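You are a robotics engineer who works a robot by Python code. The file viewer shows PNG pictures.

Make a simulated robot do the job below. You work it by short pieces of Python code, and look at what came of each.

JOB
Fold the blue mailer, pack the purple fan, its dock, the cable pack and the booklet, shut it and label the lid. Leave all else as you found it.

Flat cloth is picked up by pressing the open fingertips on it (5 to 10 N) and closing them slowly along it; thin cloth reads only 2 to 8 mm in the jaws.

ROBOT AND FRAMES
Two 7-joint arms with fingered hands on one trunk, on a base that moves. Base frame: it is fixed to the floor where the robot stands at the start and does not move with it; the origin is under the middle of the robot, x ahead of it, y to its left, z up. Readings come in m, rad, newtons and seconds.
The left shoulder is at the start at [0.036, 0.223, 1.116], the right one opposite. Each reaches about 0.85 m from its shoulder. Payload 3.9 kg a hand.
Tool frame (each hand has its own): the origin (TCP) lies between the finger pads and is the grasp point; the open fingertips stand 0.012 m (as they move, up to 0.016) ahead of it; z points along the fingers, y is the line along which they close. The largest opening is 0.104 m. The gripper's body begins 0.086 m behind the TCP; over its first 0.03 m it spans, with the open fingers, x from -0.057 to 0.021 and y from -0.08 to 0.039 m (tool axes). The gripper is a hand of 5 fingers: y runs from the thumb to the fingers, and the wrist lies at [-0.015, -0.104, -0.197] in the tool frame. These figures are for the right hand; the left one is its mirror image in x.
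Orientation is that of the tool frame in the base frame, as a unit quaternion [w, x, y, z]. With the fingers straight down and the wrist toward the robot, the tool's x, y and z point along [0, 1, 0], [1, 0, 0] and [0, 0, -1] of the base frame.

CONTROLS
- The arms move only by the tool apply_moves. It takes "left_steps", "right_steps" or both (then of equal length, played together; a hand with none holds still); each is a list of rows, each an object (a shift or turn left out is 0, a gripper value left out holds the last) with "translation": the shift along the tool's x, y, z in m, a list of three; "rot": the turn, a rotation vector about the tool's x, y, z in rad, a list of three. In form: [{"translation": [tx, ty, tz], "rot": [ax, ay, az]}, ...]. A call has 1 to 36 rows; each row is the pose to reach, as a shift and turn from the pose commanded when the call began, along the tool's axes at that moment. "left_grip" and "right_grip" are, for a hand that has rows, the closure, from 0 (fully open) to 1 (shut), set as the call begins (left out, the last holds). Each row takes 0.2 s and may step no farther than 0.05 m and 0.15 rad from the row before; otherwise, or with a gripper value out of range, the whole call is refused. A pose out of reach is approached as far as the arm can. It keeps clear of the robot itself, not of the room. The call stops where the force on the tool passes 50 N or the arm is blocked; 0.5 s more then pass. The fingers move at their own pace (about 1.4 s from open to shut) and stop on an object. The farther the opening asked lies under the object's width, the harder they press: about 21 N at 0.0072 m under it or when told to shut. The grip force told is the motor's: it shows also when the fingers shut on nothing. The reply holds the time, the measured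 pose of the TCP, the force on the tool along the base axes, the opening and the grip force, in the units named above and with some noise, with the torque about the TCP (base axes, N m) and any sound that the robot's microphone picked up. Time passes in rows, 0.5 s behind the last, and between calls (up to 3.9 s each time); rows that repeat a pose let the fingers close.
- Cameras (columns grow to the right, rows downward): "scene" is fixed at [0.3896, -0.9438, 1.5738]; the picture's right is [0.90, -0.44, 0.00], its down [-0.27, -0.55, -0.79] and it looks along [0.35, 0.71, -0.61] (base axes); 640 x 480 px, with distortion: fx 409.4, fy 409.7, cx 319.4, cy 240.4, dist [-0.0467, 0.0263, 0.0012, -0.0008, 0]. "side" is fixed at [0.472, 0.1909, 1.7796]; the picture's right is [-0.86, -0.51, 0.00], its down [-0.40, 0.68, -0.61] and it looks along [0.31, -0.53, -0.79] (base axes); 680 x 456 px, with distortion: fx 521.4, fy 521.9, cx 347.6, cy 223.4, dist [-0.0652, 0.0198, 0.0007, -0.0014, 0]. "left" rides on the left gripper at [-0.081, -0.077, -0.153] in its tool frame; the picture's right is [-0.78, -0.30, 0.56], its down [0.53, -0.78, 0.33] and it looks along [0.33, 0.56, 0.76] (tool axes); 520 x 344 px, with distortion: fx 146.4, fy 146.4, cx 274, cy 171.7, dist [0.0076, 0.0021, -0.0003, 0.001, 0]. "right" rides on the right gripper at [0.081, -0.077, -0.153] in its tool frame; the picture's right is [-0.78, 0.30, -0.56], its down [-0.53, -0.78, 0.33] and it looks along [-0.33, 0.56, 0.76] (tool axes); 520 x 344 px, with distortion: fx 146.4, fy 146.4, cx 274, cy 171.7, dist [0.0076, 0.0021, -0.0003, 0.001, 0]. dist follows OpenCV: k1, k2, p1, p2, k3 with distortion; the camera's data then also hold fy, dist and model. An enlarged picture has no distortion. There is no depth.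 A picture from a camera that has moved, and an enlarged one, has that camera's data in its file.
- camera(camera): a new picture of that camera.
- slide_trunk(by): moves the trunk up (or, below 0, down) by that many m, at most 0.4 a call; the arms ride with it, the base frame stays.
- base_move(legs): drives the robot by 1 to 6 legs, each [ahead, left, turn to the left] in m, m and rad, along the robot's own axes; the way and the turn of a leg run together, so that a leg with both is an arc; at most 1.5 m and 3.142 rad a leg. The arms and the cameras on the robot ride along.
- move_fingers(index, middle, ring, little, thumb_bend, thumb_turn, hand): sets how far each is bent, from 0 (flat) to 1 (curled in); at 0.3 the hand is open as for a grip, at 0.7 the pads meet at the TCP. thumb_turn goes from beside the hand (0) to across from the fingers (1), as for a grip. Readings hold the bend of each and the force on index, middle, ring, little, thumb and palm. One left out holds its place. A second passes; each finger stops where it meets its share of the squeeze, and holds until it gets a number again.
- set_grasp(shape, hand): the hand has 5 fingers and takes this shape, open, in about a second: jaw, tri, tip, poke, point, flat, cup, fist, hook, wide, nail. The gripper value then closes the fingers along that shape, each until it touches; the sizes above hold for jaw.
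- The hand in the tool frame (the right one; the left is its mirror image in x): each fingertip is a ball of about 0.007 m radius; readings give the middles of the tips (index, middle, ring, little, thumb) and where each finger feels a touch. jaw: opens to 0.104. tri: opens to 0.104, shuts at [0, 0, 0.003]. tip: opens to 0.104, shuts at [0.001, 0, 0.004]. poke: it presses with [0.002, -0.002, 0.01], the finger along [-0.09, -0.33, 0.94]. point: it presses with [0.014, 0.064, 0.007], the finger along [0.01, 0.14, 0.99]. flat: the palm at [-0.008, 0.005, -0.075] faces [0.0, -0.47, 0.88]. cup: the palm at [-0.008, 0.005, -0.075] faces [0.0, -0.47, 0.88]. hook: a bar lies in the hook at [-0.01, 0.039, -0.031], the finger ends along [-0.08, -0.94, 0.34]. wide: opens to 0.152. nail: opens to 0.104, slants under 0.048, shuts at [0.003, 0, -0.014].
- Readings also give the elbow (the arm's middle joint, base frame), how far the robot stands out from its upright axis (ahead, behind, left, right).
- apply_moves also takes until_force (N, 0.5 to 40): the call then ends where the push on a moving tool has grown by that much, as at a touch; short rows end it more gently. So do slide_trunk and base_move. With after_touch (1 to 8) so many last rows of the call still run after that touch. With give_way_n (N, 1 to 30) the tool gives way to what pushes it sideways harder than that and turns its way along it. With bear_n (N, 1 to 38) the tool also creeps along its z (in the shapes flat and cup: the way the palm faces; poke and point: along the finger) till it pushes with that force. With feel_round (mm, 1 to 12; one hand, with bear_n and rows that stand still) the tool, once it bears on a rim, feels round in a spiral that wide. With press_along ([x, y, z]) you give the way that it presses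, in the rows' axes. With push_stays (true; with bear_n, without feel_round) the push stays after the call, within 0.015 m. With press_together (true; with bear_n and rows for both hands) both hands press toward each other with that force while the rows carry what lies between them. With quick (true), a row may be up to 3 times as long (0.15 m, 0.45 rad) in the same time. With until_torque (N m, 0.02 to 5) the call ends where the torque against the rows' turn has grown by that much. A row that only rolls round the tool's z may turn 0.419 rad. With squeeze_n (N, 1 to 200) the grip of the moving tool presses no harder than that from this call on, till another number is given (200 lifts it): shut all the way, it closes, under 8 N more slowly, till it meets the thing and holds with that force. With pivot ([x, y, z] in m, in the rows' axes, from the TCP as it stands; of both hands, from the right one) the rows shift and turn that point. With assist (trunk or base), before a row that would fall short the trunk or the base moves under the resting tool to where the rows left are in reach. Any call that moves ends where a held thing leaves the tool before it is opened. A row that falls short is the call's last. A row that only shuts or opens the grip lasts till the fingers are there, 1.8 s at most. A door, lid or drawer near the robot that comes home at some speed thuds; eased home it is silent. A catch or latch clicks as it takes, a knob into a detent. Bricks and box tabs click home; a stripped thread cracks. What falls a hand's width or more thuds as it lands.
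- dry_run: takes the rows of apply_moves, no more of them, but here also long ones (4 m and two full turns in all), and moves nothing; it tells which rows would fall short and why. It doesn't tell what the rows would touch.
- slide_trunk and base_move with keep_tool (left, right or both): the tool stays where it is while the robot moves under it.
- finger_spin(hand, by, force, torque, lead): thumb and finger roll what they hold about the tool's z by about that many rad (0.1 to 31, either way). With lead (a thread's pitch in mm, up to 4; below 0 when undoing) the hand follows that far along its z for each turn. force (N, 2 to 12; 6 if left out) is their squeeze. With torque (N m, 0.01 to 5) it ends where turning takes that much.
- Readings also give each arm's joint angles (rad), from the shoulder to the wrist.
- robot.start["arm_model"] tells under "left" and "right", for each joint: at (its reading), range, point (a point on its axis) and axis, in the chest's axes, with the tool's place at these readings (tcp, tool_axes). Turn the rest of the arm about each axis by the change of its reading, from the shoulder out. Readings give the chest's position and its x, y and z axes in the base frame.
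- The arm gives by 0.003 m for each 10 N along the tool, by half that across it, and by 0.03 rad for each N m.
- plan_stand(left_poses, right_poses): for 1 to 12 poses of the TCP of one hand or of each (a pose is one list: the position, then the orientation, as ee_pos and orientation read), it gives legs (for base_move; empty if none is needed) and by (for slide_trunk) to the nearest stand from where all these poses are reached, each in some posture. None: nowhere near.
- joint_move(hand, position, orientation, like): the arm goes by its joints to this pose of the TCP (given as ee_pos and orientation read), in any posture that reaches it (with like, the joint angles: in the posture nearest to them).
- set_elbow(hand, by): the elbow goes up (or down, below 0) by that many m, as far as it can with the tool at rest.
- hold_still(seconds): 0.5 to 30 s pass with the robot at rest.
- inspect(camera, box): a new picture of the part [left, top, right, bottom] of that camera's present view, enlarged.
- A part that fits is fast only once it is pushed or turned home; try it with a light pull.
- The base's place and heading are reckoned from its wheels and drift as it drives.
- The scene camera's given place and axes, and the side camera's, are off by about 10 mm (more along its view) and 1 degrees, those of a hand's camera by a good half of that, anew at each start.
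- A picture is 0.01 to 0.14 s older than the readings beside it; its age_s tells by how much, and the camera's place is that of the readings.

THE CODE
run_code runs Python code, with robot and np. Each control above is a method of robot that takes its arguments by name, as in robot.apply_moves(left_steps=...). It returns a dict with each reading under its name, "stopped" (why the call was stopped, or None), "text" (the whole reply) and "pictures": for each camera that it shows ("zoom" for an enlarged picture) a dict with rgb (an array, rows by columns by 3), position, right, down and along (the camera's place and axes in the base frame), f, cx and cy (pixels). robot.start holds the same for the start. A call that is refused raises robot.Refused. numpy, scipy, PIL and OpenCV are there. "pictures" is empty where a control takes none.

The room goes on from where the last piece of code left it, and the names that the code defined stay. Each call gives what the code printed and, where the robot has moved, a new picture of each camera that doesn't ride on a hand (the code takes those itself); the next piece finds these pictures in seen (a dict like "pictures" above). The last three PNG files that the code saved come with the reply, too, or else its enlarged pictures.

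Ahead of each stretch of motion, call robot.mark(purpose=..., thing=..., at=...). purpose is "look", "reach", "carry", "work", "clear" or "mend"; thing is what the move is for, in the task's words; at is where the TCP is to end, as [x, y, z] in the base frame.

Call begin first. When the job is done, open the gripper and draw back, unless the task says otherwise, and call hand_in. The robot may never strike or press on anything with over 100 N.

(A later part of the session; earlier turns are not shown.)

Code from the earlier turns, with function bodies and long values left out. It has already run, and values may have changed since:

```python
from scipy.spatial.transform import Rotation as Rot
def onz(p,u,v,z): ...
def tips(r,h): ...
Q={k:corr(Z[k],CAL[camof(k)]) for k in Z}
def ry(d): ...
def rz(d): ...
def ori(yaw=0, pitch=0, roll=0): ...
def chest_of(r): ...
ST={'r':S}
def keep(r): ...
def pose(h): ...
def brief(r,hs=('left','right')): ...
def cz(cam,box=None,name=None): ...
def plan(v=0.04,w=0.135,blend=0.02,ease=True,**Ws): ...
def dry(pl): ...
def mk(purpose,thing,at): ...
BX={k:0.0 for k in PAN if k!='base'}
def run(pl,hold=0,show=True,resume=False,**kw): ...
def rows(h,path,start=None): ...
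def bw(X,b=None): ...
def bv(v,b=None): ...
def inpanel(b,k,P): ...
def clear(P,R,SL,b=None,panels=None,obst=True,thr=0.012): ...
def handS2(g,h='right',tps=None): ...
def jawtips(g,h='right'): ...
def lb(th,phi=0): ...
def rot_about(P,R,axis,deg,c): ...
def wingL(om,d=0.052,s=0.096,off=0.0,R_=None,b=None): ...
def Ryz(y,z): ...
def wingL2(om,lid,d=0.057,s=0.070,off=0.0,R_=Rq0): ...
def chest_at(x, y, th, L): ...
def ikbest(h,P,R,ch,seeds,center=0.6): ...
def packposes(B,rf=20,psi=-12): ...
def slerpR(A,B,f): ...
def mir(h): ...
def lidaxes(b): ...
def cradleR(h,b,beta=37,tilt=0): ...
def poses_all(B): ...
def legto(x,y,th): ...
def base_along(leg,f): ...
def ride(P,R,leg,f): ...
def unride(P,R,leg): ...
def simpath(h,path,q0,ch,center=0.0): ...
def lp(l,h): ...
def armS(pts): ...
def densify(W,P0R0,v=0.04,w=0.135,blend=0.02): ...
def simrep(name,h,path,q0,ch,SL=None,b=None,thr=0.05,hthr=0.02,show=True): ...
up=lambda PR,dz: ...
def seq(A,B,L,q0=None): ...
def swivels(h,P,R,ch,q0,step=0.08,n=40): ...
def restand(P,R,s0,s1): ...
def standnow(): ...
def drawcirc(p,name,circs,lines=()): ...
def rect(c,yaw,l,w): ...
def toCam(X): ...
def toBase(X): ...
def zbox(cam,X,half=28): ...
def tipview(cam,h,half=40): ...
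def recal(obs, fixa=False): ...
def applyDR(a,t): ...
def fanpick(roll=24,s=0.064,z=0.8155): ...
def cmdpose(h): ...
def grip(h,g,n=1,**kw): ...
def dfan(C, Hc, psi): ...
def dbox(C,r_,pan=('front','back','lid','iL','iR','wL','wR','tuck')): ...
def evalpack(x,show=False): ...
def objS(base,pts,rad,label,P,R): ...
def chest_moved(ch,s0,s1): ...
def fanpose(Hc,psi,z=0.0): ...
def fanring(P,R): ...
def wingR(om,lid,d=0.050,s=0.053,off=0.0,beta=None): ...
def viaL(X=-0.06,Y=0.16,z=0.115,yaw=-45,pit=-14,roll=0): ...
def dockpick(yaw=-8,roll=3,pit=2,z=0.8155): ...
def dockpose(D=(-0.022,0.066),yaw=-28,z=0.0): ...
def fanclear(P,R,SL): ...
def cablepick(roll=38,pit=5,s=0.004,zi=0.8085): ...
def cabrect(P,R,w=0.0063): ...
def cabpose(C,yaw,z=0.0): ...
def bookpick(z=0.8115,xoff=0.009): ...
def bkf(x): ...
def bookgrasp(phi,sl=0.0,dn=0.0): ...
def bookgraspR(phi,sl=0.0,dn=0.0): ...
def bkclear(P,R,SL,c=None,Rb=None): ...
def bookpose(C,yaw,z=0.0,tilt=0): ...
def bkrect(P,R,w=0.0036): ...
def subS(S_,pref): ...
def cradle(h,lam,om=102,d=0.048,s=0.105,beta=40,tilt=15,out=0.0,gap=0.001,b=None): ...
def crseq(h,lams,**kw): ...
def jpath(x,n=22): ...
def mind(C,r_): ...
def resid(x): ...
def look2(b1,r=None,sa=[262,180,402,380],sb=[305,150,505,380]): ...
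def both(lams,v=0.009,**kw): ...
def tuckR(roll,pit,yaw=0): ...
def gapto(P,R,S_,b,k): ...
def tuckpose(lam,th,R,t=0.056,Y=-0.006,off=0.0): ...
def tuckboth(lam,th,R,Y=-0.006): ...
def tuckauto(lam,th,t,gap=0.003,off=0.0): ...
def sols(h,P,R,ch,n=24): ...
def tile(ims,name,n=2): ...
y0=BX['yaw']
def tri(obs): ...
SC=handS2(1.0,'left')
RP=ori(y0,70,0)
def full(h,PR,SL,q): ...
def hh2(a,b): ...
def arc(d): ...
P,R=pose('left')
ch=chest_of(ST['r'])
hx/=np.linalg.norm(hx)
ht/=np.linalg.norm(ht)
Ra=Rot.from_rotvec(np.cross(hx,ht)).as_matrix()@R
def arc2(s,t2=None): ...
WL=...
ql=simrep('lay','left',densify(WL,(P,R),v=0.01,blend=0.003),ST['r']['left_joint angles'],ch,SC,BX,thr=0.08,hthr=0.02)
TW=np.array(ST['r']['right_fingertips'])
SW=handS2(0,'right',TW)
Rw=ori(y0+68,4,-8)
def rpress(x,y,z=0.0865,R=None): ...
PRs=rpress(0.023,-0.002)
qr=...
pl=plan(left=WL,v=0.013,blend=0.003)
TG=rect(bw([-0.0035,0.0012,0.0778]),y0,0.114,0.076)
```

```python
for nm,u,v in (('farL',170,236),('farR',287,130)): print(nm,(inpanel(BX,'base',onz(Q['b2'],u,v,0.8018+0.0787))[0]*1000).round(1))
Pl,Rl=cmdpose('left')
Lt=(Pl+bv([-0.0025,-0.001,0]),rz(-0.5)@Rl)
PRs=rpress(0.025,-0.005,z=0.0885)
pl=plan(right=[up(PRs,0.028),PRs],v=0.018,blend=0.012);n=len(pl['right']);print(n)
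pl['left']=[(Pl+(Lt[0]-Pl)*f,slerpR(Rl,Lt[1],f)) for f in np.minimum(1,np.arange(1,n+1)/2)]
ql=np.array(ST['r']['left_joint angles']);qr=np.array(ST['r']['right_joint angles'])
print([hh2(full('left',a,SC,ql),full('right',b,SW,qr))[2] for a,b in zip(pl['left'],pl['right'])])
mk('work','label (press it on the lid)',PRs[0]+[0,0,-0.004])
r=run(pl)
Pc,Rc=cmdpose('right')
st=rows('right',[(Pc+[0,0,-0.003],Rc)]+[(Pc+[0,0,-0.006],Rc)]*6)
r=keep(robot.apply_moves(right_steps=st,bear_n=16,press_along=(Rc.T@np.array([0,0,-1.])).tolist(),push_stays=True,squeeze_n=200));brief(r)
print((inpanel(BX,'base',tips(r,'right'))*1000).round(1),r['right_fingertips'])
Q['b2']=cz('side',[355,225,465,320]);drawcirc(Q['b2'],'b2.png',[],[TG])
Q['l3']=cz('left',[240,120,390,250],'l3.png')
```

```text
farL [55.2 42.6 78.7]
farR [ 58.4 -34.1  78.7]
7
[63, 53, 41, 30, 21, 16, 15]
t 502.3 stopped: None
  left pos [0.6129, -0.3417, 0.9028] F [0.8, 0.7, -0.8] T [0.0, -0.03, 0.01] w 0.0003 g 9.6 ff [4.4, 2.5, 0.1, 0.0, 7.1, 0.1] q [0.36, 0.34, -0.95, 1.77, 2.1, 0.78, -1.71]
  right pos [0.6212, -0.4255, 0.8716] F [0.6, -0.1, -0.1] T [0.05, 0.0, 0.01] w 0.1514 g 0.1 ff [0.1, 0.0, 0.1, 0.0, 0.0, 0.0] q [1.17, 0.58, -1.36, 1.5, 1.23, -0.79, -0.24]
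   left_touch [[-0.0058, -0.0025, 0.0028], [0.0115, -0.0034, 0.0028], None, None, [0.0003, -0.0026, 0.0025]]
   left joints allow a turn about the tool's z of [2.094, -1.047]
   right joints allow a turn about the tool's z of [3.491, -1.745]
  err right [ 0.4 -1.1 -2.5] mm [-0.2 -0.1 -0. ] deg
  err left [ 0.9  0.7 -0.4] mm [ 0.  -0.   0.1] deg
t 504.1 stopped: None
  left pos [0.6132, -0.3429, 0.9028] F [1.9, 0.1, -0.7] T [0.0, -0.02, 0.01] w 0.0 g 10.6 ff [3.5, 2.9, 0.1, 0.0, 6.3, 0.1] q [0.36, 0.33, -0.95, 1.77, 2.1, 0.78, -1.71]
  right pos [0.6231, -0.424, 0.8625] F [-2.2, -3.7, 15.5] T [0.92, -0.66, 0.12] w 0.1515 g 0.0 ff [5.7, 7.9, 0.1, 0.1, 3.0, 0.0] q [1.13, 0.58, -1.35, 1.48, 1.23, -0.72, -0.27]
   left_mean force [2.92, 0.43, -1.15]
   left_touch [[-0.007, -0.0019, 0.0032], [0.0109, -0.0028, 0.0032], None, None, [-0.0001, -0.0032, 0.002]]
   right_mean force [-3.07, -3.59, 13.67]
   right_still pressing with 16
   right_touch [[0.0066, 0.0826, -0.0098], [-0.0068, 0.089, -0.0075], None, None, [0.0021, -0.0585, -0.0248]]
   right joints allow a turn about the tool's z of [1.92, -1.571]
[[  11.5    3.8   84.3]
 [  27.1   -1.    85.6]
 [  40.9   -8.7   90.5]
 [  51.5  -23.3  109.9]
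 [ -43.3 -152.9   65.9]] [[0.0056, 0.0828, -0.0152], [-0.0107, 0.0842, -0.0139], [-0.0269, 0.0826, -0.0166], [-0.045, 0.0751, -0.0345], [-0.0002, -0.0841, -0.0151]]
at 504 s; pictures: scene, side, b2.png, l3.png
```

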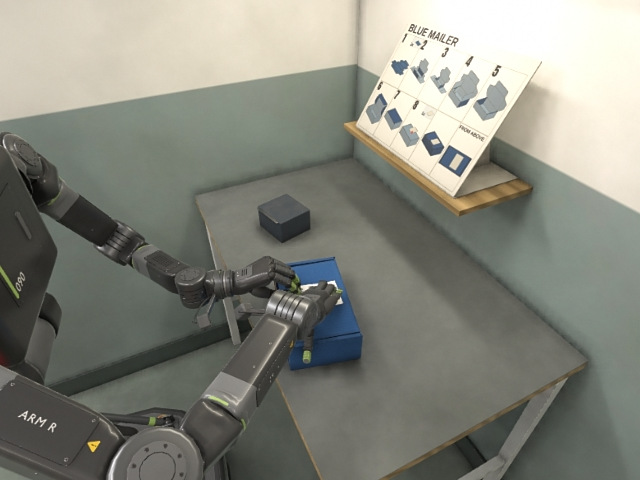

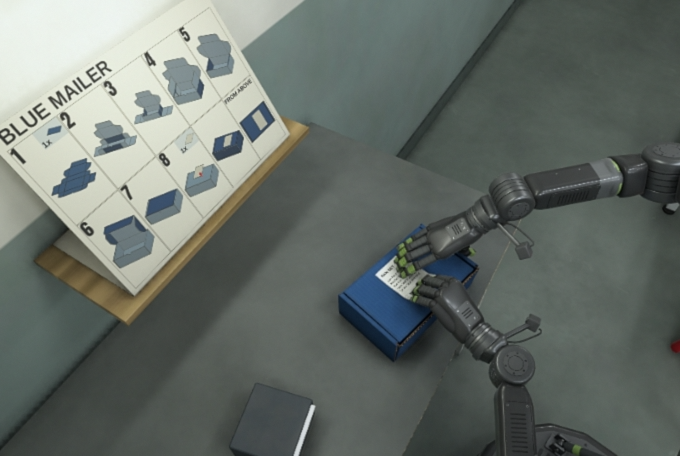

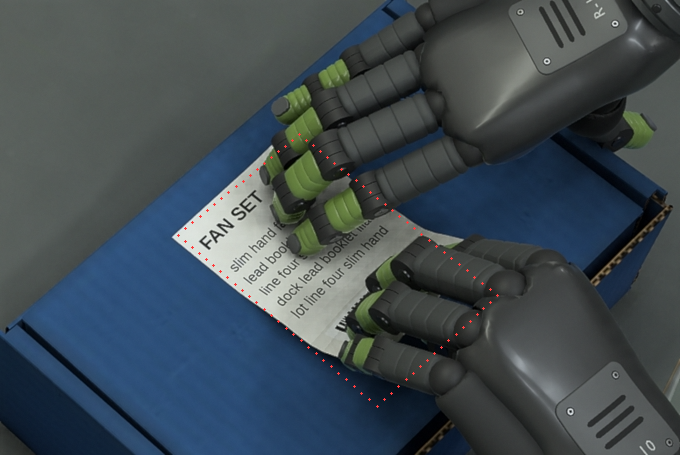

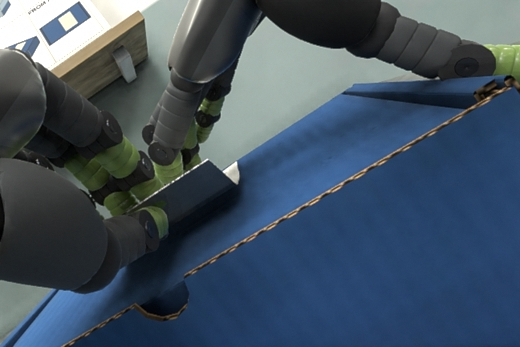

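```python
P,R=pose('left')
mk('clear','label (peel the thumb off its near end)',P+bv([-0.03,0,0.004]))
Lp=[(P+bv(d),R) for d in ([0,0,0.001],[0,0,0.002],[-0.001,0,0.0025],[-0.005,0,0.0025],[-0.010,0,0.0025],[-0.015,0,0.0025],[-0.020,0,0.003],[-0.025,0,0.004],[-0.030,0,0.005])]
r=run({'left':Lp},left_grip=0.9,until_force=8)
print((inpanel(BX,'base',tips(r,'left'))*1000).round(1))
Q['b2']=cz('side',[355,225,465,320]);drawcirc(Q['b2'],'b2.png',[],[TG])
Q['l3']=cz('left',[240,120,390,250],'l3.png')
```

```text
STOP stopped in row 7 (left hand): the force on the tool changed by as much as was asked; the commanded pose now lies on the row's line, as far along as the tool got
t 506.1 stopped: stopped in row 7 (left hand): the force on the tool changed by as much as was asked; the commanded pose now lies on the row's line, as far along as the tool got
  left pos [0.6023, -0.3401, 0.906] F [-0.8, 0.1, 0.4] T [0.02, 0.02, 0.0] w 0.0103 g 0.1 ff [0.0, 0.1, 0.0, 0.0, 1.0, 0.0] q [0.35, 0.35, -0.95, 1.8, 2.1, 0.79, -1.72]
  right pos [0.6229, -0.4232, 0.8618] F [-1.5, -2.8, 15.5] T [0.92, -0.7, 0.3] w 0.1519 g 0.0 ff [4.3, 9.7, 0.0, 0.0, 2.8, 0.0] q [1.12, 0.58, -1.35, 1.48, 1.24, -0.72, -0.28]
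   left_touch [None, None, None, None, [0.001, -0.0059, 0.0022]]
   right_still pressing with 16
   right_touch [[0.0078, 0.0815, -0.0088], [-0.0066, 0.0866, -0.0066], None, None, [0.0017, -0.0582, -0.0252]]
   left joints allow a turn about the tool's z of [2.094, -1.047]
   stopped in row 7 (left hand) the force on the tool changed by as much as was asked; the commanded pose now lies on the row's line, as far along as the tool got
  err left [18.  -5.2 -1.8] mm [-0.2 -0.1 -0. ] deg
[[-45.7  -5.3 109.9]
 [-45.   12.6 108.5]
 [-48.   28.2 108.9]
 [-55.7  43.1 118.6]
 [-58.8   1.6  92.3]]
at 506 s; pictures: scene, side, b2.png, l3.png
```

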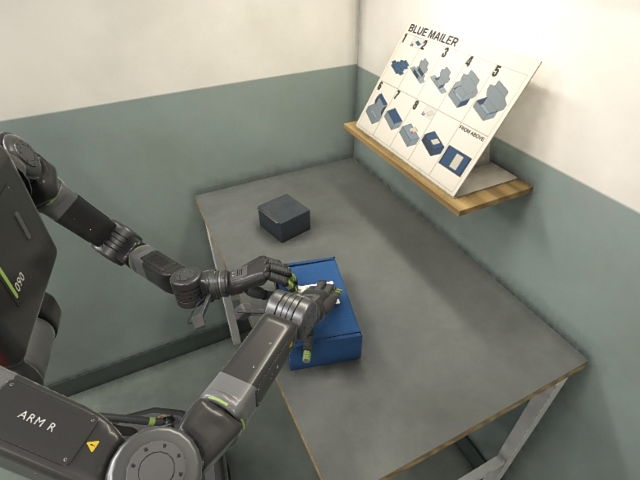

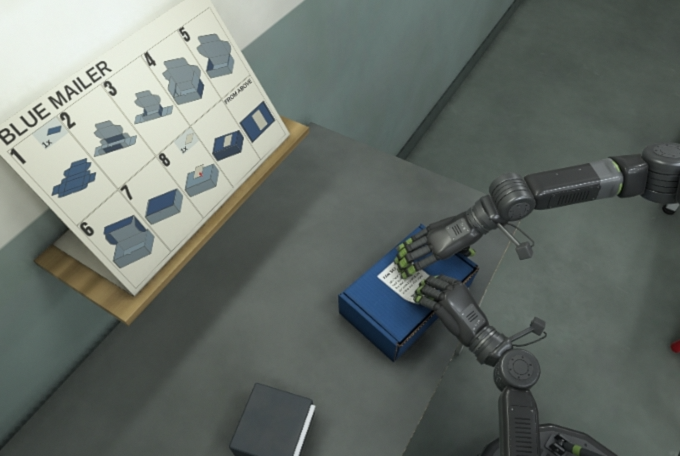

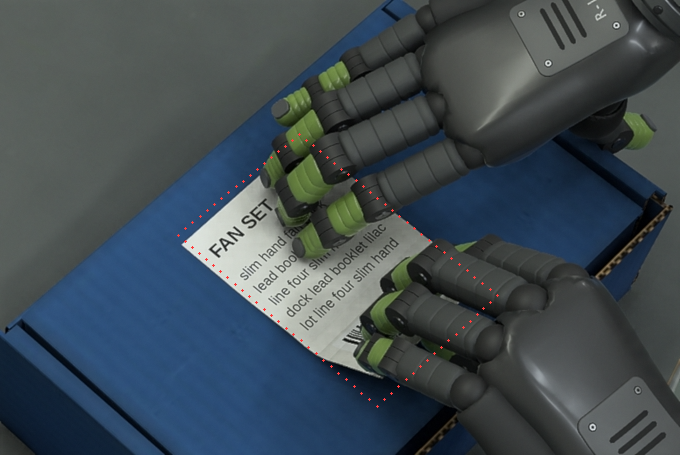

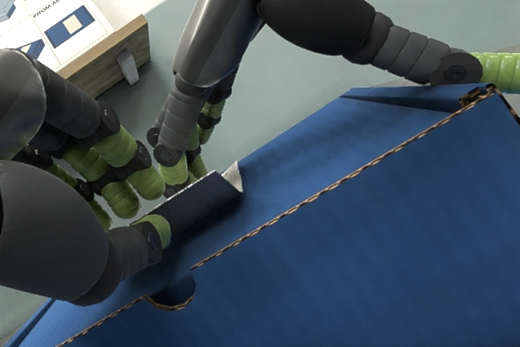

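```python
r=ST['r'];print(r['left_fingertips'],r['left_bend'])
print(jawtips(0.9),jawtips(0.35))
P,R=pose('left')
ql=np.array(r['left_joint angles']);qr=np.array(r['right_joint angles']);SWn=handS2(0,'right',np.array(r['right_fingertips']))
for g in (0.9,0.7,0.5,0.35,0.2,0.0):
    d=jawtips(0.9)[4]-jawtips(g)[4]
    Pg=P+R@(d*[0,1,1]);Sg=handS2(g,'left')
    print(g,(d*1000).round(1),hh2(full('left',(Pg,R),Sg,ql),full('right',pose('right'),SWn,qr)),clear(Pg,R,Sg,BX,thr=0.015))
for nm,u,v in (('farL',181,245),): print(nm,(inpanel(BX,'base',onz(Q['b2'],u,v,0.8018+0.0787))[0]*1000).round(1))
Q['l4']=cz('left',[275,160,340,210],'l4.png')
Q['r2']=cz('right',[150,60,350,230],'r2.png')
Q['b4']=cz('side',[370,255,440,315],'b4.png')
```

```text
[[-0.0059, 0.009, 0.003], [0.012, 0.0073, 0.0035], [0.0273, 0.0052, 0.0], [0.0418, 0.0081, -0.0125], [-0.0002, -0.0132, 0.0017]] [0.7, 0.7, 0.7, 0.71, 0.63, 1.0]
[[ 0.006   0.0122  0.0042]
 [-0.011   0.0122  0.0043]
 [-0.0271  0.0132  0.0003]
 [-0.0421  0.0147 -0.0124]
 [ 0.     -0.0132  0.0032]] [[ 0.006   0.0408  0.004 ]
 [-0.011   0.0408  0.0046]
 [-0.0277  0.0418  0.0006]
 [-0.0427  0.0406 -0.0159]
 [ 0.     -0.0418  0.003 ]]
0.9 [0. 0. 0.] ('f0', 'f0', 21) [('front', 'thumb', 10), ('lid', 'thumb', 6), ('tuck', 'thumb', 9)]
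0.7 [ 0.  10.4 -0.1] ('f0', 'f0', 12) [('front', 'thumb', 12), ('lid', 'thumb', 6), ('tuck', 'thumb', 10)]
0.5 [ 0.  20.8 -0. ] ('f0', 'f0', 15) [('front', 'thumb', 14), ('lid', 'thumb', 6), ('tuck', 'thumb', 11)]
0.35 [ 0.  28.6  0.2] ('f0', 'palm', 24) [('lid', 'thumb', 6), ('tuck', 'thumb', 12)]
0.2 [ 0.  36.4  0.5] ('f0', 'palm', 31) [('lid', 'thumb', 6), ('tuck', 'thumb', 12)]
0.0 [ 0.  46.8  1.2] ('thumb', 'f0', 42) [('lid', 'thumb', 6), ('tuck', 'thumb', 13)]
farL [48.8 42.4 78.7]
at 506 s; pictures: l4.png, r2.png, b4.png
```

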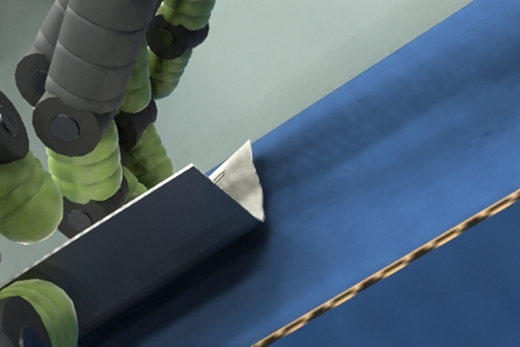

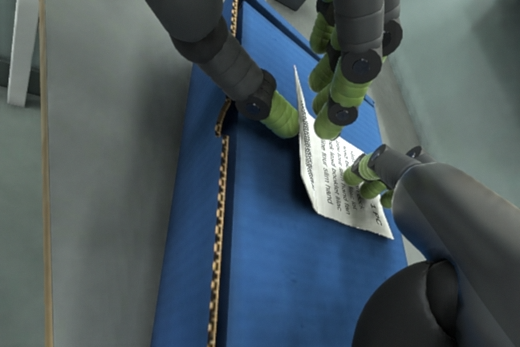

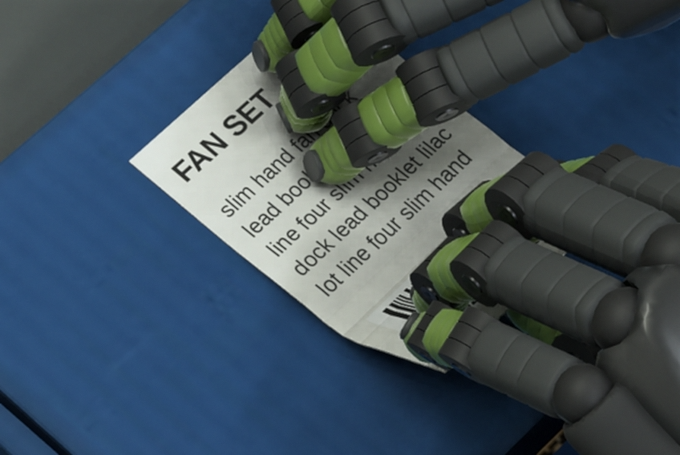

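```python
for nm,o in (('farR',[('l4',250,140),('r2',393,238)]),('j1R',[('l4',264,222),('r2',316,212)]),('nearR',[('l4',191,164),('r2',301,176)]),('nearL',[('b4',447,372),('r2',295,65)])):
    X,e=tri(o);print(nm,(inpanel(BX,'base',X)[0]*1000).round(1),e)
for nm,u,v in (('farL',129,161),('j1L',350,341)):
    print(nm,[(inpanel(BX,'base',onz(Q['b4'],u,v,0.8018+z))[0]*1000).round(1).tolist() for z in (0.078,0.082)])
# the box from the fixed cameras
Q['b5']=cz('side',[325,215,485,365],'b5.png')
Q['r3']=cz('right',[60,20,420,330],'r3.png')
Q['l5']=cz('left',[220,100,460,290],'l5.png')
```

```text
farR [ 50.4 -33.2  83.9] [0.3, 0.3]
j1R [-26.4 -36.2  79.7] [0.2, 0.2]
nearR [-57.6 -37.  100.6] [0.2, 0.2]
nearL [-59.8  39.  101.2] [0.7, 0.7]
farL [[48.9, 41.7, 78.0], [47.2, 43.6, 82.0]]
j1L [[-29.9, 39.3, 78.0], [-31.2, 41.3, 82.0]]
at 506 s; pictures: b5.png, r3.png, l5.png
```

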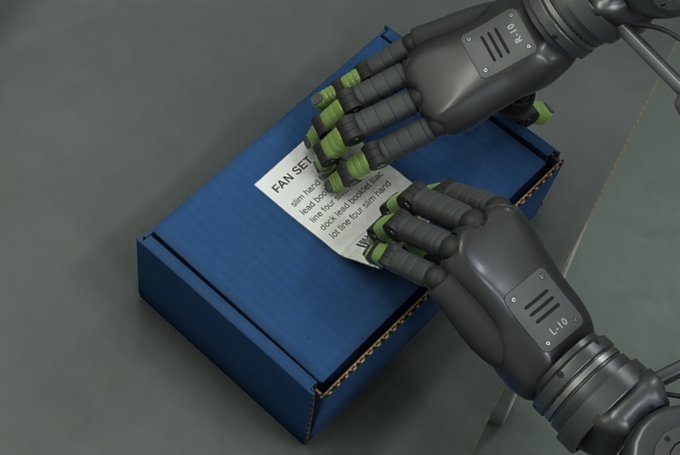

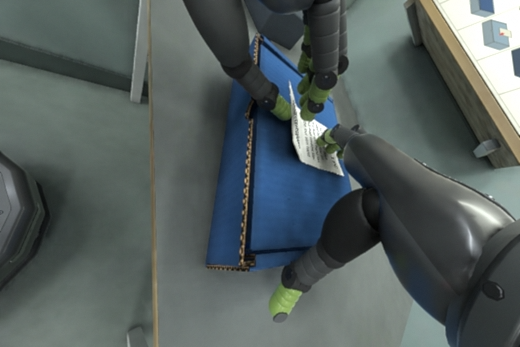

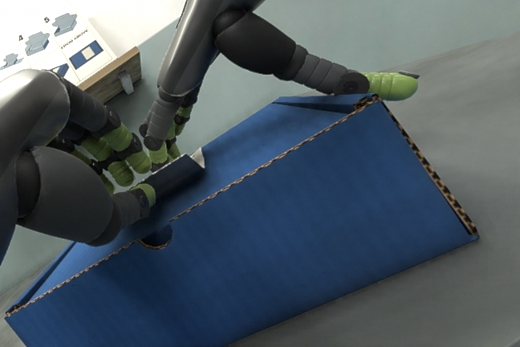

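```python
P,R=pose('left')
mk('clear','label (draw the thumb off its near end)',P+bv([-0.028,0,0.008]))
Lp=[(P+bv(d),R) for d in ([0.001,0,0.002],[0.002,0,0.004],[0.002,0,0.004],[0.000,0,0.004],[-0.004,0,0.0035],[-0.009,0,0.003],[-0.014,0,0.003],[-0.019,0,0.004],[-0.024,0,0.006])]
r=run({'left':Lp},left_grip=0.8,until_force=4)
print((inpanel(BX,'base',tips(r,'left'))*1000).round(1),r['left_fingertips'],r['left_bend'])
Q['b2']=cz('side',[355,225,465,320]);drawcirc(Q['b2'],'b2.png',[],[TG])
Q['l3']=cz('left',[240,120,390,250],'l3.png')
Q['r2']=cz('right',[150,60,350,230],'r2.png')
```

```text
t 509.5 stopped: None
  left pos [0.579, -0.3332, 0.9129] F [0.2, 0.4, 0.5] T [0.06, -0.01, -0.01] w 0.0206 g 0.0 ff [0.1, 0.0, 0.0, 0.0, 0.0, 0.0] q [0.3, 0.37, -0.96, 1.89, 2.1, 0.83, -1.76]
  right pos [0.6229, -0.4236, 0.8614] F [-1.7, -2.7, 15.4] T [0.82, -0.67, 0.24] w 0.152 g 0.1 ff [2.9, 10.4, 0.0, 0.0, 3.0, 0.0] q [1.12, 0.58, -1.35, 1.48, 1.23, -0.72, -0.28]
   right_still pressing with 16
   right_touch [[0.0072, 0.082, -0.0093], [-0.0079, 0.0875, -0.0068], None, None, [0.0021, -0.0577, -0.0254]]
   left joints allow a turn about the tool's z of [2.094, -1.047]
  err left [-0.2  0.5  0.9] mm [0. 0. 0.] deg
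[[-63.9  -5.7 123.6]
 [-63.6  11.7 123.1]
 [-65.1  28.4 125.9]
 [-73.   44.6 135.8]
 [-85.6   1.8  93.7]] [[-0.0062, 0.0181, 0.0042], [0.0111, 0.0169, 0.0039], [0.0277, 0.0176, 0.0003], [0.0435, 0.0205, -0.0126], [-0.0007, -0.0192, 0.0027]] [0.62, 0.62, 0.62, 0.62, 0.62, 1.0]
at 510 s; pictures: scene, side, b2.png, l3.png, r2.png
```

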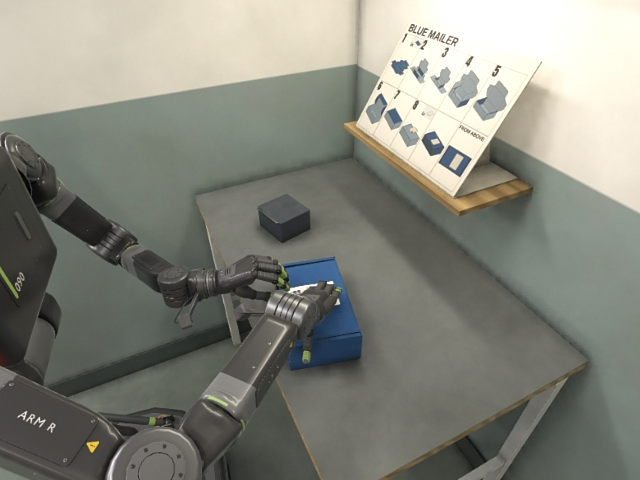

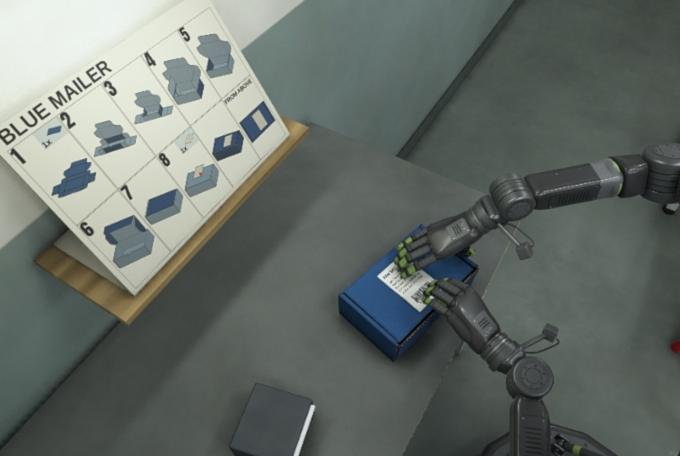

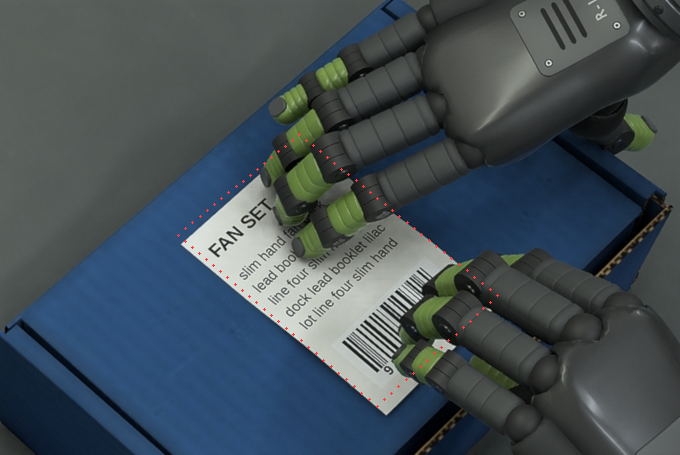

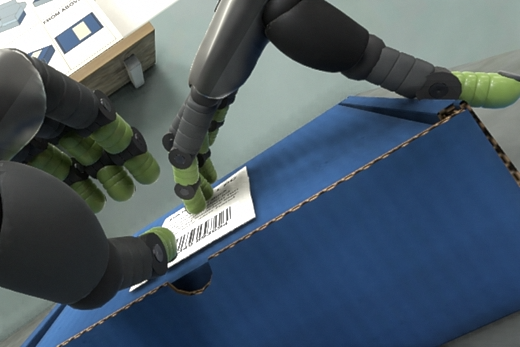

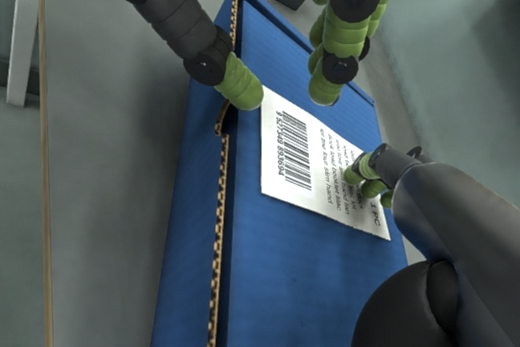

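```python
ch=chest_of(ST['r']);P,R=pose('left')
LR=(np.array([0.585,-0.13,0.985]),ori(0,58,0))
WL=[(P+bv([-0.012,0.03,0.03]),slerpR(R,LR[1],0.15)),LR]
Rw=ori(y0+66,-1,-9)
Pr,Rr_=pose('right')
HN=rpress(-0.037,-0.002,z=0.110)
WR=[(Pr+[0,0,0.022],slerpR(Rr_,Rw,0.5)),HN]
pl=plan(left=WL,right=WR,v=0.035,blend=0.01);n=len(pl['left']);print(n)
ql=np.array(ST['r']['left_joint angles']);qr=np.array(ST['r']['right_joint angles'])
print([hh2(full('left',a,handS2(0.6,'left'),ql),full('right',b,SW,qr))[2] for a,b in zip(pl['left'],pl['right'])])
print([clear(*a,handS2(0.6,'left'),BX,thr=0.01) for a in pl['left']])
simrep('left','left',pl['left'],ql,ch,None,BX,thr=0.08);simrep('right','right',pl['right'],qr,ch,SW,BX,thr=0.08)
print((inpanel(BX,'base',HN[0]+TW@Rw.T)*1000).round(1))
dry(pl)
```

```text
8
[40, 59, 83, 107, 124, 133, 143, 148]
[[], [], [], [], [], [], [], []]
  left 8 err 0.000 margin 0.26 j4 wd 0.31-0.39 q [ 0.1  0.7 -0.7  2.3  2.2  1.1 -1.8] el [0.21 0.14 0.95] {}
  right 8 err 0.000 margin 0.73 j4 wd 0.43-0.49 q [ 1.2  0.6 -1.4  1.8  1.  -1.   0.1] el [ 0.3  -0.71  1.1 ] {'eFR': ('thumb', 9), 'lid': ('f1', -2), 'wR': ('thumb', 16), 'oR': ('thumb', 6), 'sR': ('thumb', 6), 'iR': ('thumb', 11)}
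[[ -52.9    6.6  111.3]
 [ -37.    -2.   110. ]
 [ -23.8  -10.2  115.7]
 [  -9.6  -21.8  137.1]
 [-112.8 -146.2  114.7]]
8 rows: every row is in reach
left fingertips at the last pose, as now bent (base frame): [[0.598, -0.136, 0.998], [0.597, -0.119, 0.997], [0.595, -0.102, 1.0], [0.585, -0.087, 1.008], [0.578, -0.13, 0.967]]
right fingertips at the last pose, as now bent (base frame): [[0.605, -0.334, 0.915], [0.62, -0.344, 0.916], [0.631, -0.354, 0.922], [0.64, -0.367, 0.946], [0.504, -0.466, 0.921]]
at 510 s; pictures: scene, side
```

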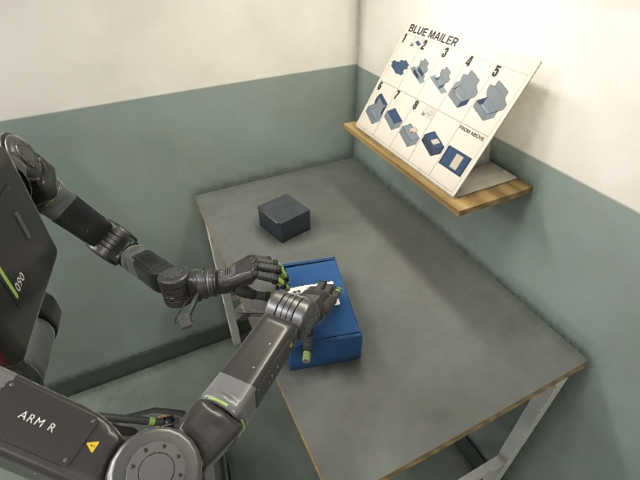

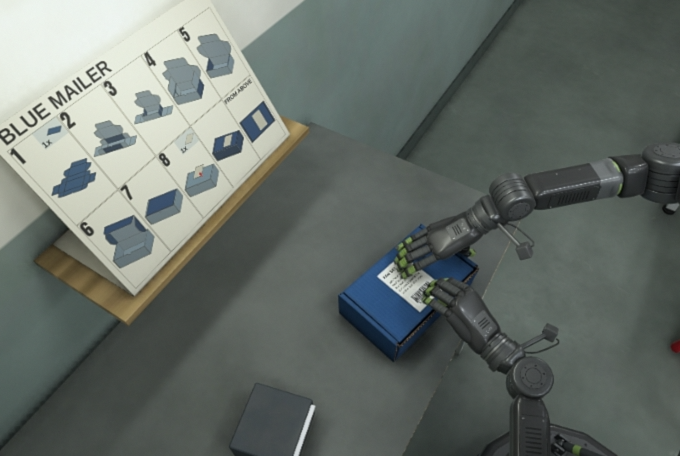

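```python
pl=plan(left=WL,right=WR[:1],v=0.035,blend=0.01)
mk('clear','label',LR[0])
r=run(pl,left_grip=0.3)
Q['b2']=cz('side',[355,225,465,320]);drawcirc(Q['b2'],'b2.png',[],[TG])
Q['r2']=cz('right',[170,90,340,230],'r2.png')
Q['l3']=cz('left',None,'l3.png')
```

```text
t 512.3 stopped: None
  left pos [0.5852, -0.1299, 0.9839] F [0.3, 0.3, -0.4] T [0.01, 0.01, 0.01] w 0.0751 g 0.0 ff [0.0, 0.1, 0.0, 0.1, 0.0, 0.1] q [0.13, 0.74, -0.68, 2.26, 2.23, 1.07, -1.75]
  right pos [0.6227, -0.426, 0.8836] F [0.5, -0.8, -0.2] T [-0.03, 0.0, 0.0] w 0.1519 g 0.1 ff [0.1, 0.0, 0.0, 0.1, 0.1, 0.0] q [1.19, 0.56, -1.35, 1.5, 1.22, -0.84, -0.2]
   left joints allow a turn about the tool's z of [1.047, -1.571]
   right joints allow a turn about the tool's z of [3.316, -1.571]
  err left [ 0.2  0.1 -1.1] mm [-0.1  0.  -0.3] deg
  err right [-0.2 -2.4  0.2] mm [-0.2  0.7  0.1] deg
at 512 s; pictures: scene, side, b2.png, r2.png, l3.png
```

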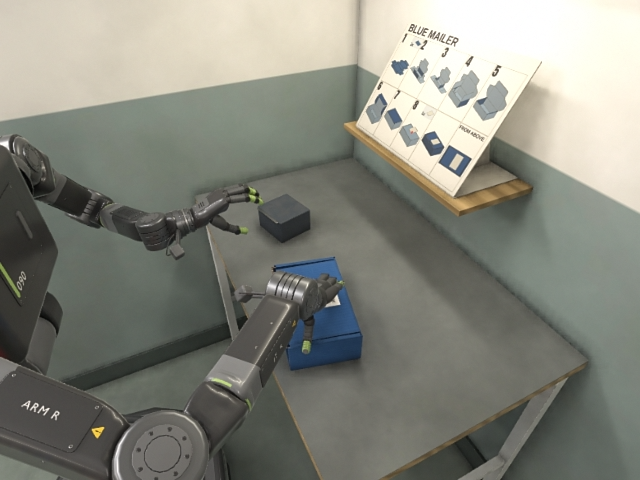

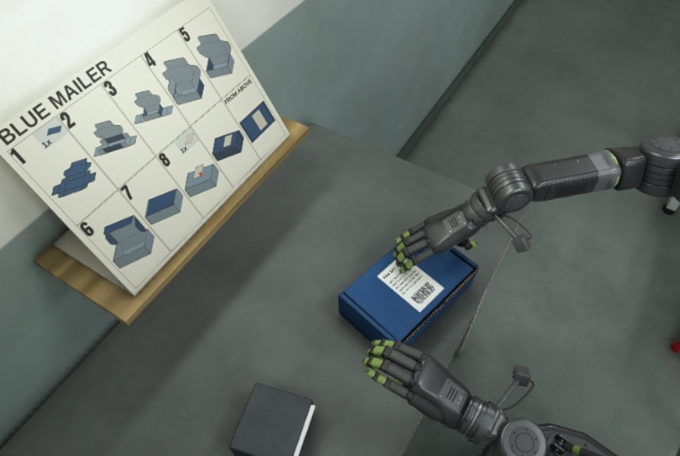

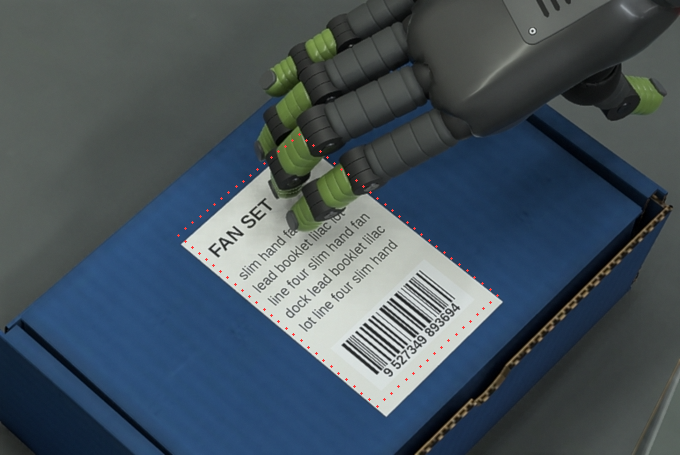

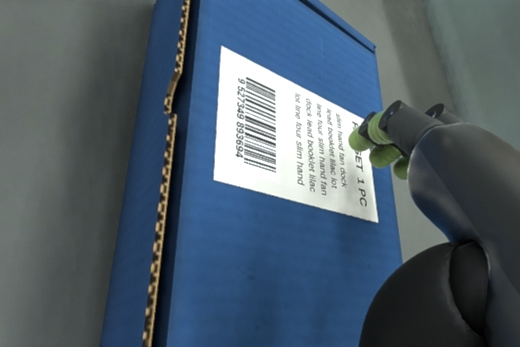

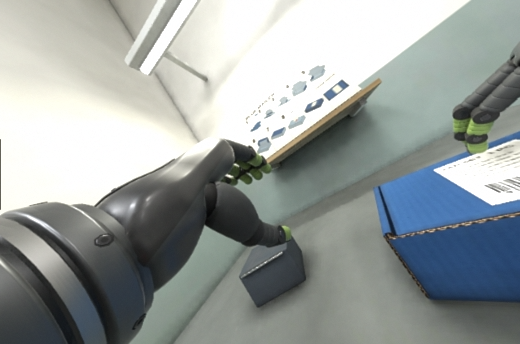

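```python
TW=np.array(ST['r']['right_fingertips']);print(TW)
Rw=ori(y0+66,-1,-7)
def dab(x,y,N=9,stay=False,hop=0.012,n=6):
    z=0.0787-(0.053-x)*0.026+0.0075
    PR=rpress(x,y,z+0.0015);P,R=pose('right')
    W=([(P+[0,0,hop],R)] if P[2]<PR[0][2]+hop else [])+[up(PR,hop),PR]
    mk('work','label (press it on the lid)',PR[0]+[0,0,-0.003])
    run(plan(right=W,v=0.022,blend=0.009),show=False)
    Pc,Rc=cmdpose('right')
    st=rows('right',[(Pc+[0,0,-0.002],Rc)]+[(Pc+[0,0,-0.004],Rc)]*(n-1))
    r=keep(robot.apply_moves(right_steps=st,bear_n=N,press_along=(Rc.T@np.array([0,0,-1.])).tolist(),push_stays=stay));brief(r,('right',))
    print((inpanel(BX,'base',tips(r,'right'))*1000).round(1).tolist());return r
print((inpanel(BX,'base',rpress(-0.038,-0.002)[0]+TW@Rw.T)*1000).round(1))
r=dab(-0.038,-0.002)
Q['b2']=cz('side',[355,225,465,320]);drawcirc(Q['b2'],'b2.png',[],[TG])
Q['r2']=cz('right',[170,90,380,260],'r2.png')
Q['l3']=cz('left',[410,110,520,220],'l3.png')
```

```text
[[ 0.0062  0.0829 -0.0138]
 [-0.0113  0.0827 -0.0129]
 [-0.0269  0.0826 -0.0166]
 [-0.0472  0.0778 -0.0391]
 [ 0.0003 -0.083  -0.0155]]
[[ -53.9    5.3   85.3]
 [ -38.    -2.    86.5]
 [ -24.3   -8.1   92.1]
 [ -10.2  -19.2  117. ]
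 [-116.5 -148.4   90.5]]
t 515.7 stopped: None
  right pos [0.5545, -0.4041, 0.8694] F [-1.5, -2.2, 8.6] T [0.58, -0.51, -0.09] w 0.1519 g 0.1 ff [0.8, 7.9, 0.1, 0.1, 0.0, 0.0] q [1.14, 0.63, -1.4, 1.76, 1.01, -0.89, 0.1]
   left_mean force [0.17, 0.34, 0.08]
   right_mean force [-1.75, -2.32, 8.16]
   right_touch [[0.0071, 0.0835, -0.0085], [-0.0067, 0.0893, -0.0073], None, None, None]
   right joints allow a turn about the tool's z of [1.745, -2.967]
[[-55.2, 5.3, 82.1], [-38.8, -1.1, 83.8], [-25.9, -8.0, 88.3], [-12.2, -19.6, 113.2], [-117.9, -148.2, 82.1]]
at 516 s; pictures: scene, side, b2.png, r2.png, l3.png
```

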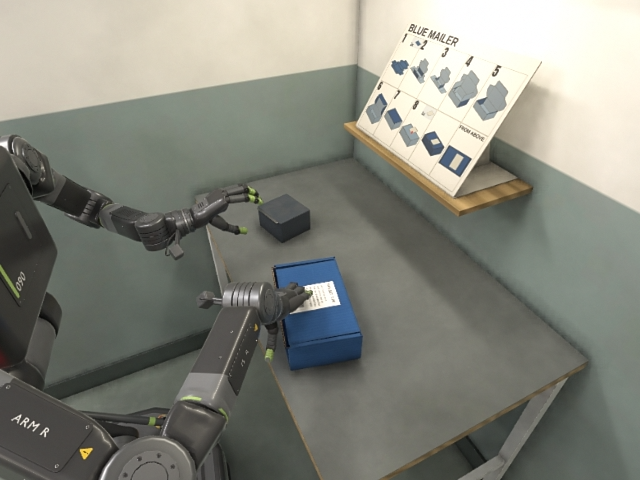

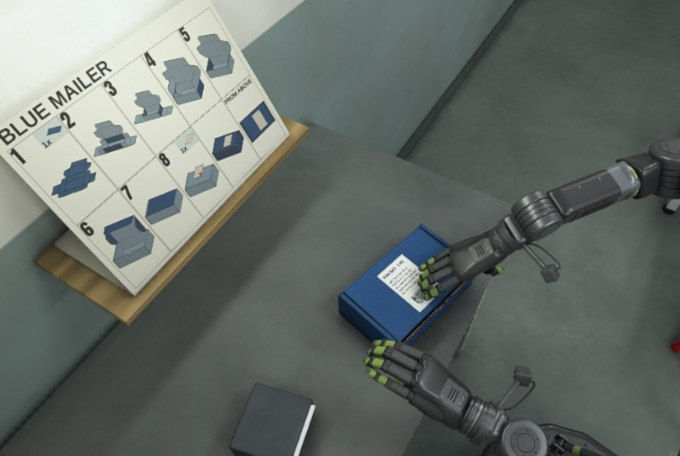

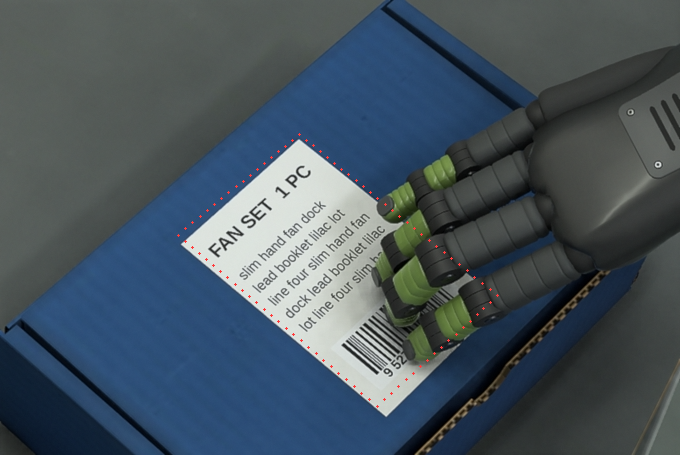

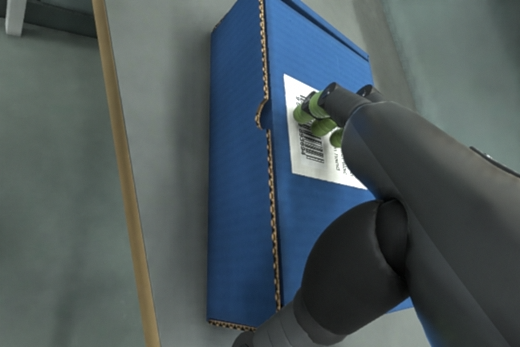

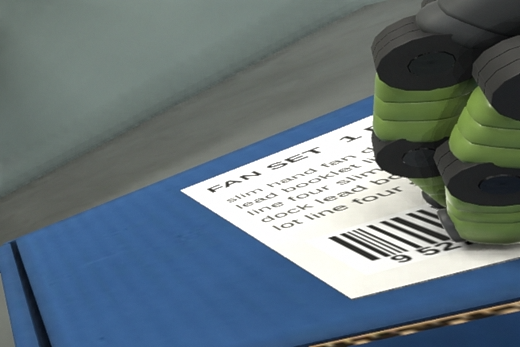

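```python
r=dab(-0.003,-0.002,n=5)
Q['l4']=cz('left',[410,110,520,220],'l4.png')
r=dab(0.035,0.0,n=5)
Q['b2']=cz('side',[355,225,465,320]);drawcirc(Q['b2'],'b2.png',[],[TG])
Q['l3']=cz('left',[410,110,520,220],'l3.png')
```

```text
t 518.2 stopped: None
  right pos [0.5915, -0.4127, 0.8692] F [-1.5, -2.4, 7.3] T [0.58, -0.51, -0.02] w 0.1518 g 0.0 ff [1.4, 6.8, 0.0, 0.0, 0.0, 0.0] q [1.16, 0.58, -1.38, 1.61, 1.11, -0.87, -0.03]
   left_mean force [0.0, 0.1, -0.15]
   right_mean force [-1.29, -1.8, 7.37]
   right_touch [[0.0062, 0.0834, -0.0086], [-0.0079, 0.0889, -0.0084], None, None, None]
   right joints allow a turn about the tool's z of [1.92, -2.094]
[[-16.4, 6.5, 82.4], [0.1, -0.1, 84.1], [12.8, -6.9, 87.6], [26.6, -18.7, 112.4], [-80.5, -146.3, 82.3]]
t 520.7 stopped: None
  right pos [0.6265, -0.4208, 0.8702] F [-0.9, -2.7, 9.1] T [0.6, -0.54, -0.02] w 0.1521 g 0.0 ff [0.6, 8.1, 0.1, 0.1, 0.0, 0.0] q [1.18, 0.52, -1.35, 1.44, 1.21, -0.86, -0.18]
   left_mean force [-0.21, -0.01, 0.09]
   right_mean force [-1.84, -1.7, 8.45]
   right_touch [[0.0067, 0.0823, -0.0092], [-0.0071, 0.0877, -0.0068], None, None, None]
   right joints allow a turn about the tool's z of [2.967, -1.396]
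[[18.7, 8.4, 82.9], [35.5, 2.4, 83.7], [48.1, -5.0, 89.0], [61.9, -16.7, 113.7], [-44.0, -145.2, 82.9]]
at 521 s; pictures: scene, side, l4.png, b2.png, l3.png
```

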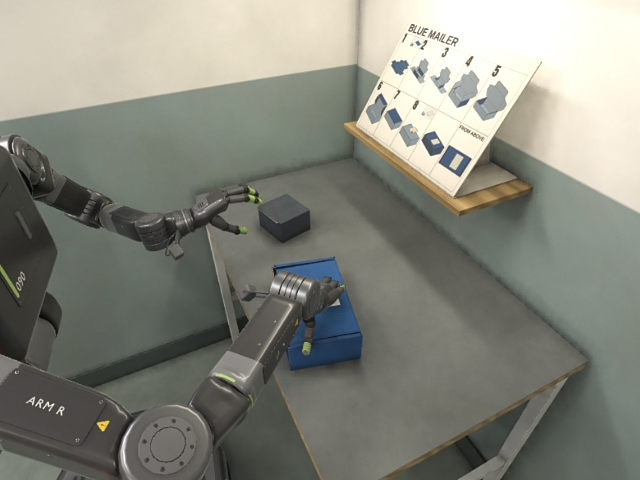

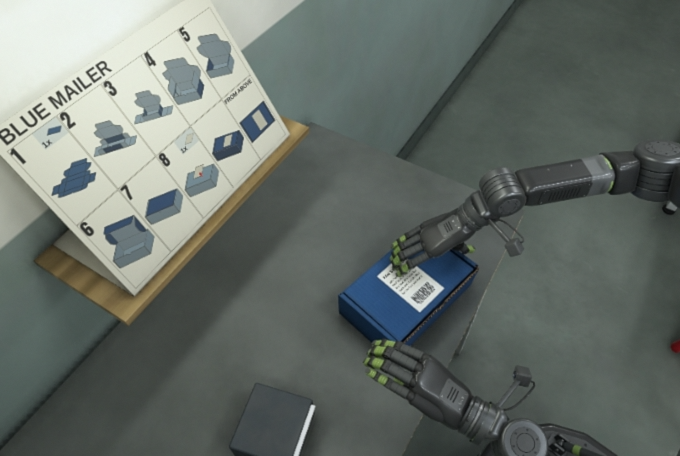

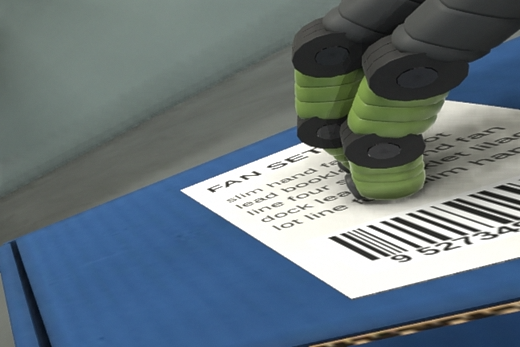

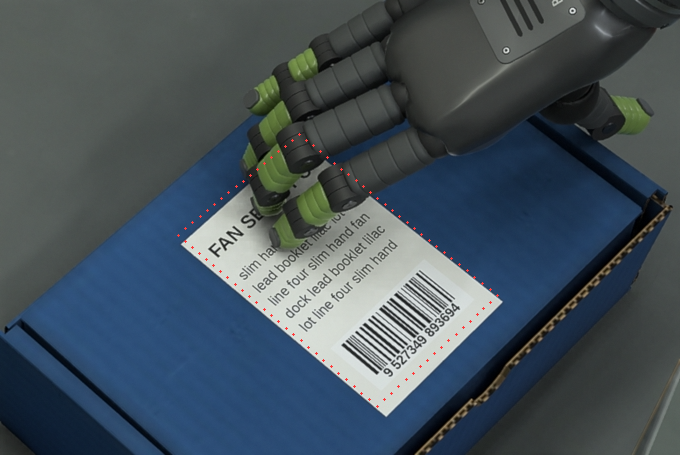

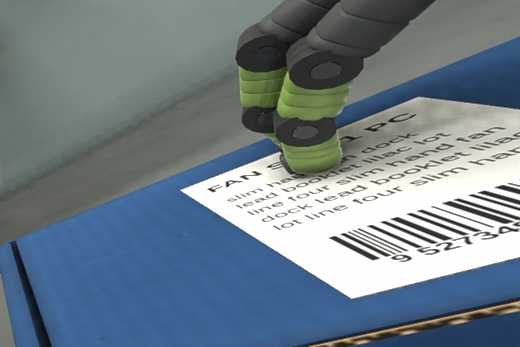

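```python
Pc,Rc=cmdpose('right')
mk('work','label (light stroke to check that it holds)',Pc+bv([0.007,0,0.002]))
st=rows('right',[(Pc+bv([d,0,0.002]),Rc) for d in (0,0.002,0.004,0.006,0.007)])
r=keep(robot.apply_moves(right_steps=st,bear_n=4.5,press_along=(Rc.T@np.array([0,0,-1.])).tolist()));brief(r,('right',))
print((inpanel(BX,'base',tips(r,'right'))*1000).round(1).tolist(),rz(-y0)@np.array(r['right_force']))
Q['b3']=cz('side',[355,225,465,320]);drawcirc(Q['b3'],'b2.png',[],[TG])
Q['l5']=cz('left',[410,110,520,220],'l3.png')
```

```text
t 522.2 stopped: None
  right pos [0.6329, -0.4221, 0.8735] F [-1.7, 1.3, 4.7] T [0.28, -0.29, 0.17] w 0.1511 g 0.0 ff [0.1, 4.7, 0.0, 0.1, 0.0, 0.0] q [1.19, 0.5, -1.35, 1.4, 1.24, -0.88, -0.22]
   right_touch [None, [-0.0052, 0.0863, -0.0059], None, None, None]
   right joints allow a turn about the tool's z of [2.967, -1.222]
[[25.1, 8.4, 84.6], [38.8, 2.3, 85.8], [54.2, -3.9, 91.3], [68.2, -15.3, 116.1], [-36.8, -144.9, 87.2]] [-1.9838  0.8028  4.7   ]
at 522 s; pictures: scene, side, b2.png, l3.png
```

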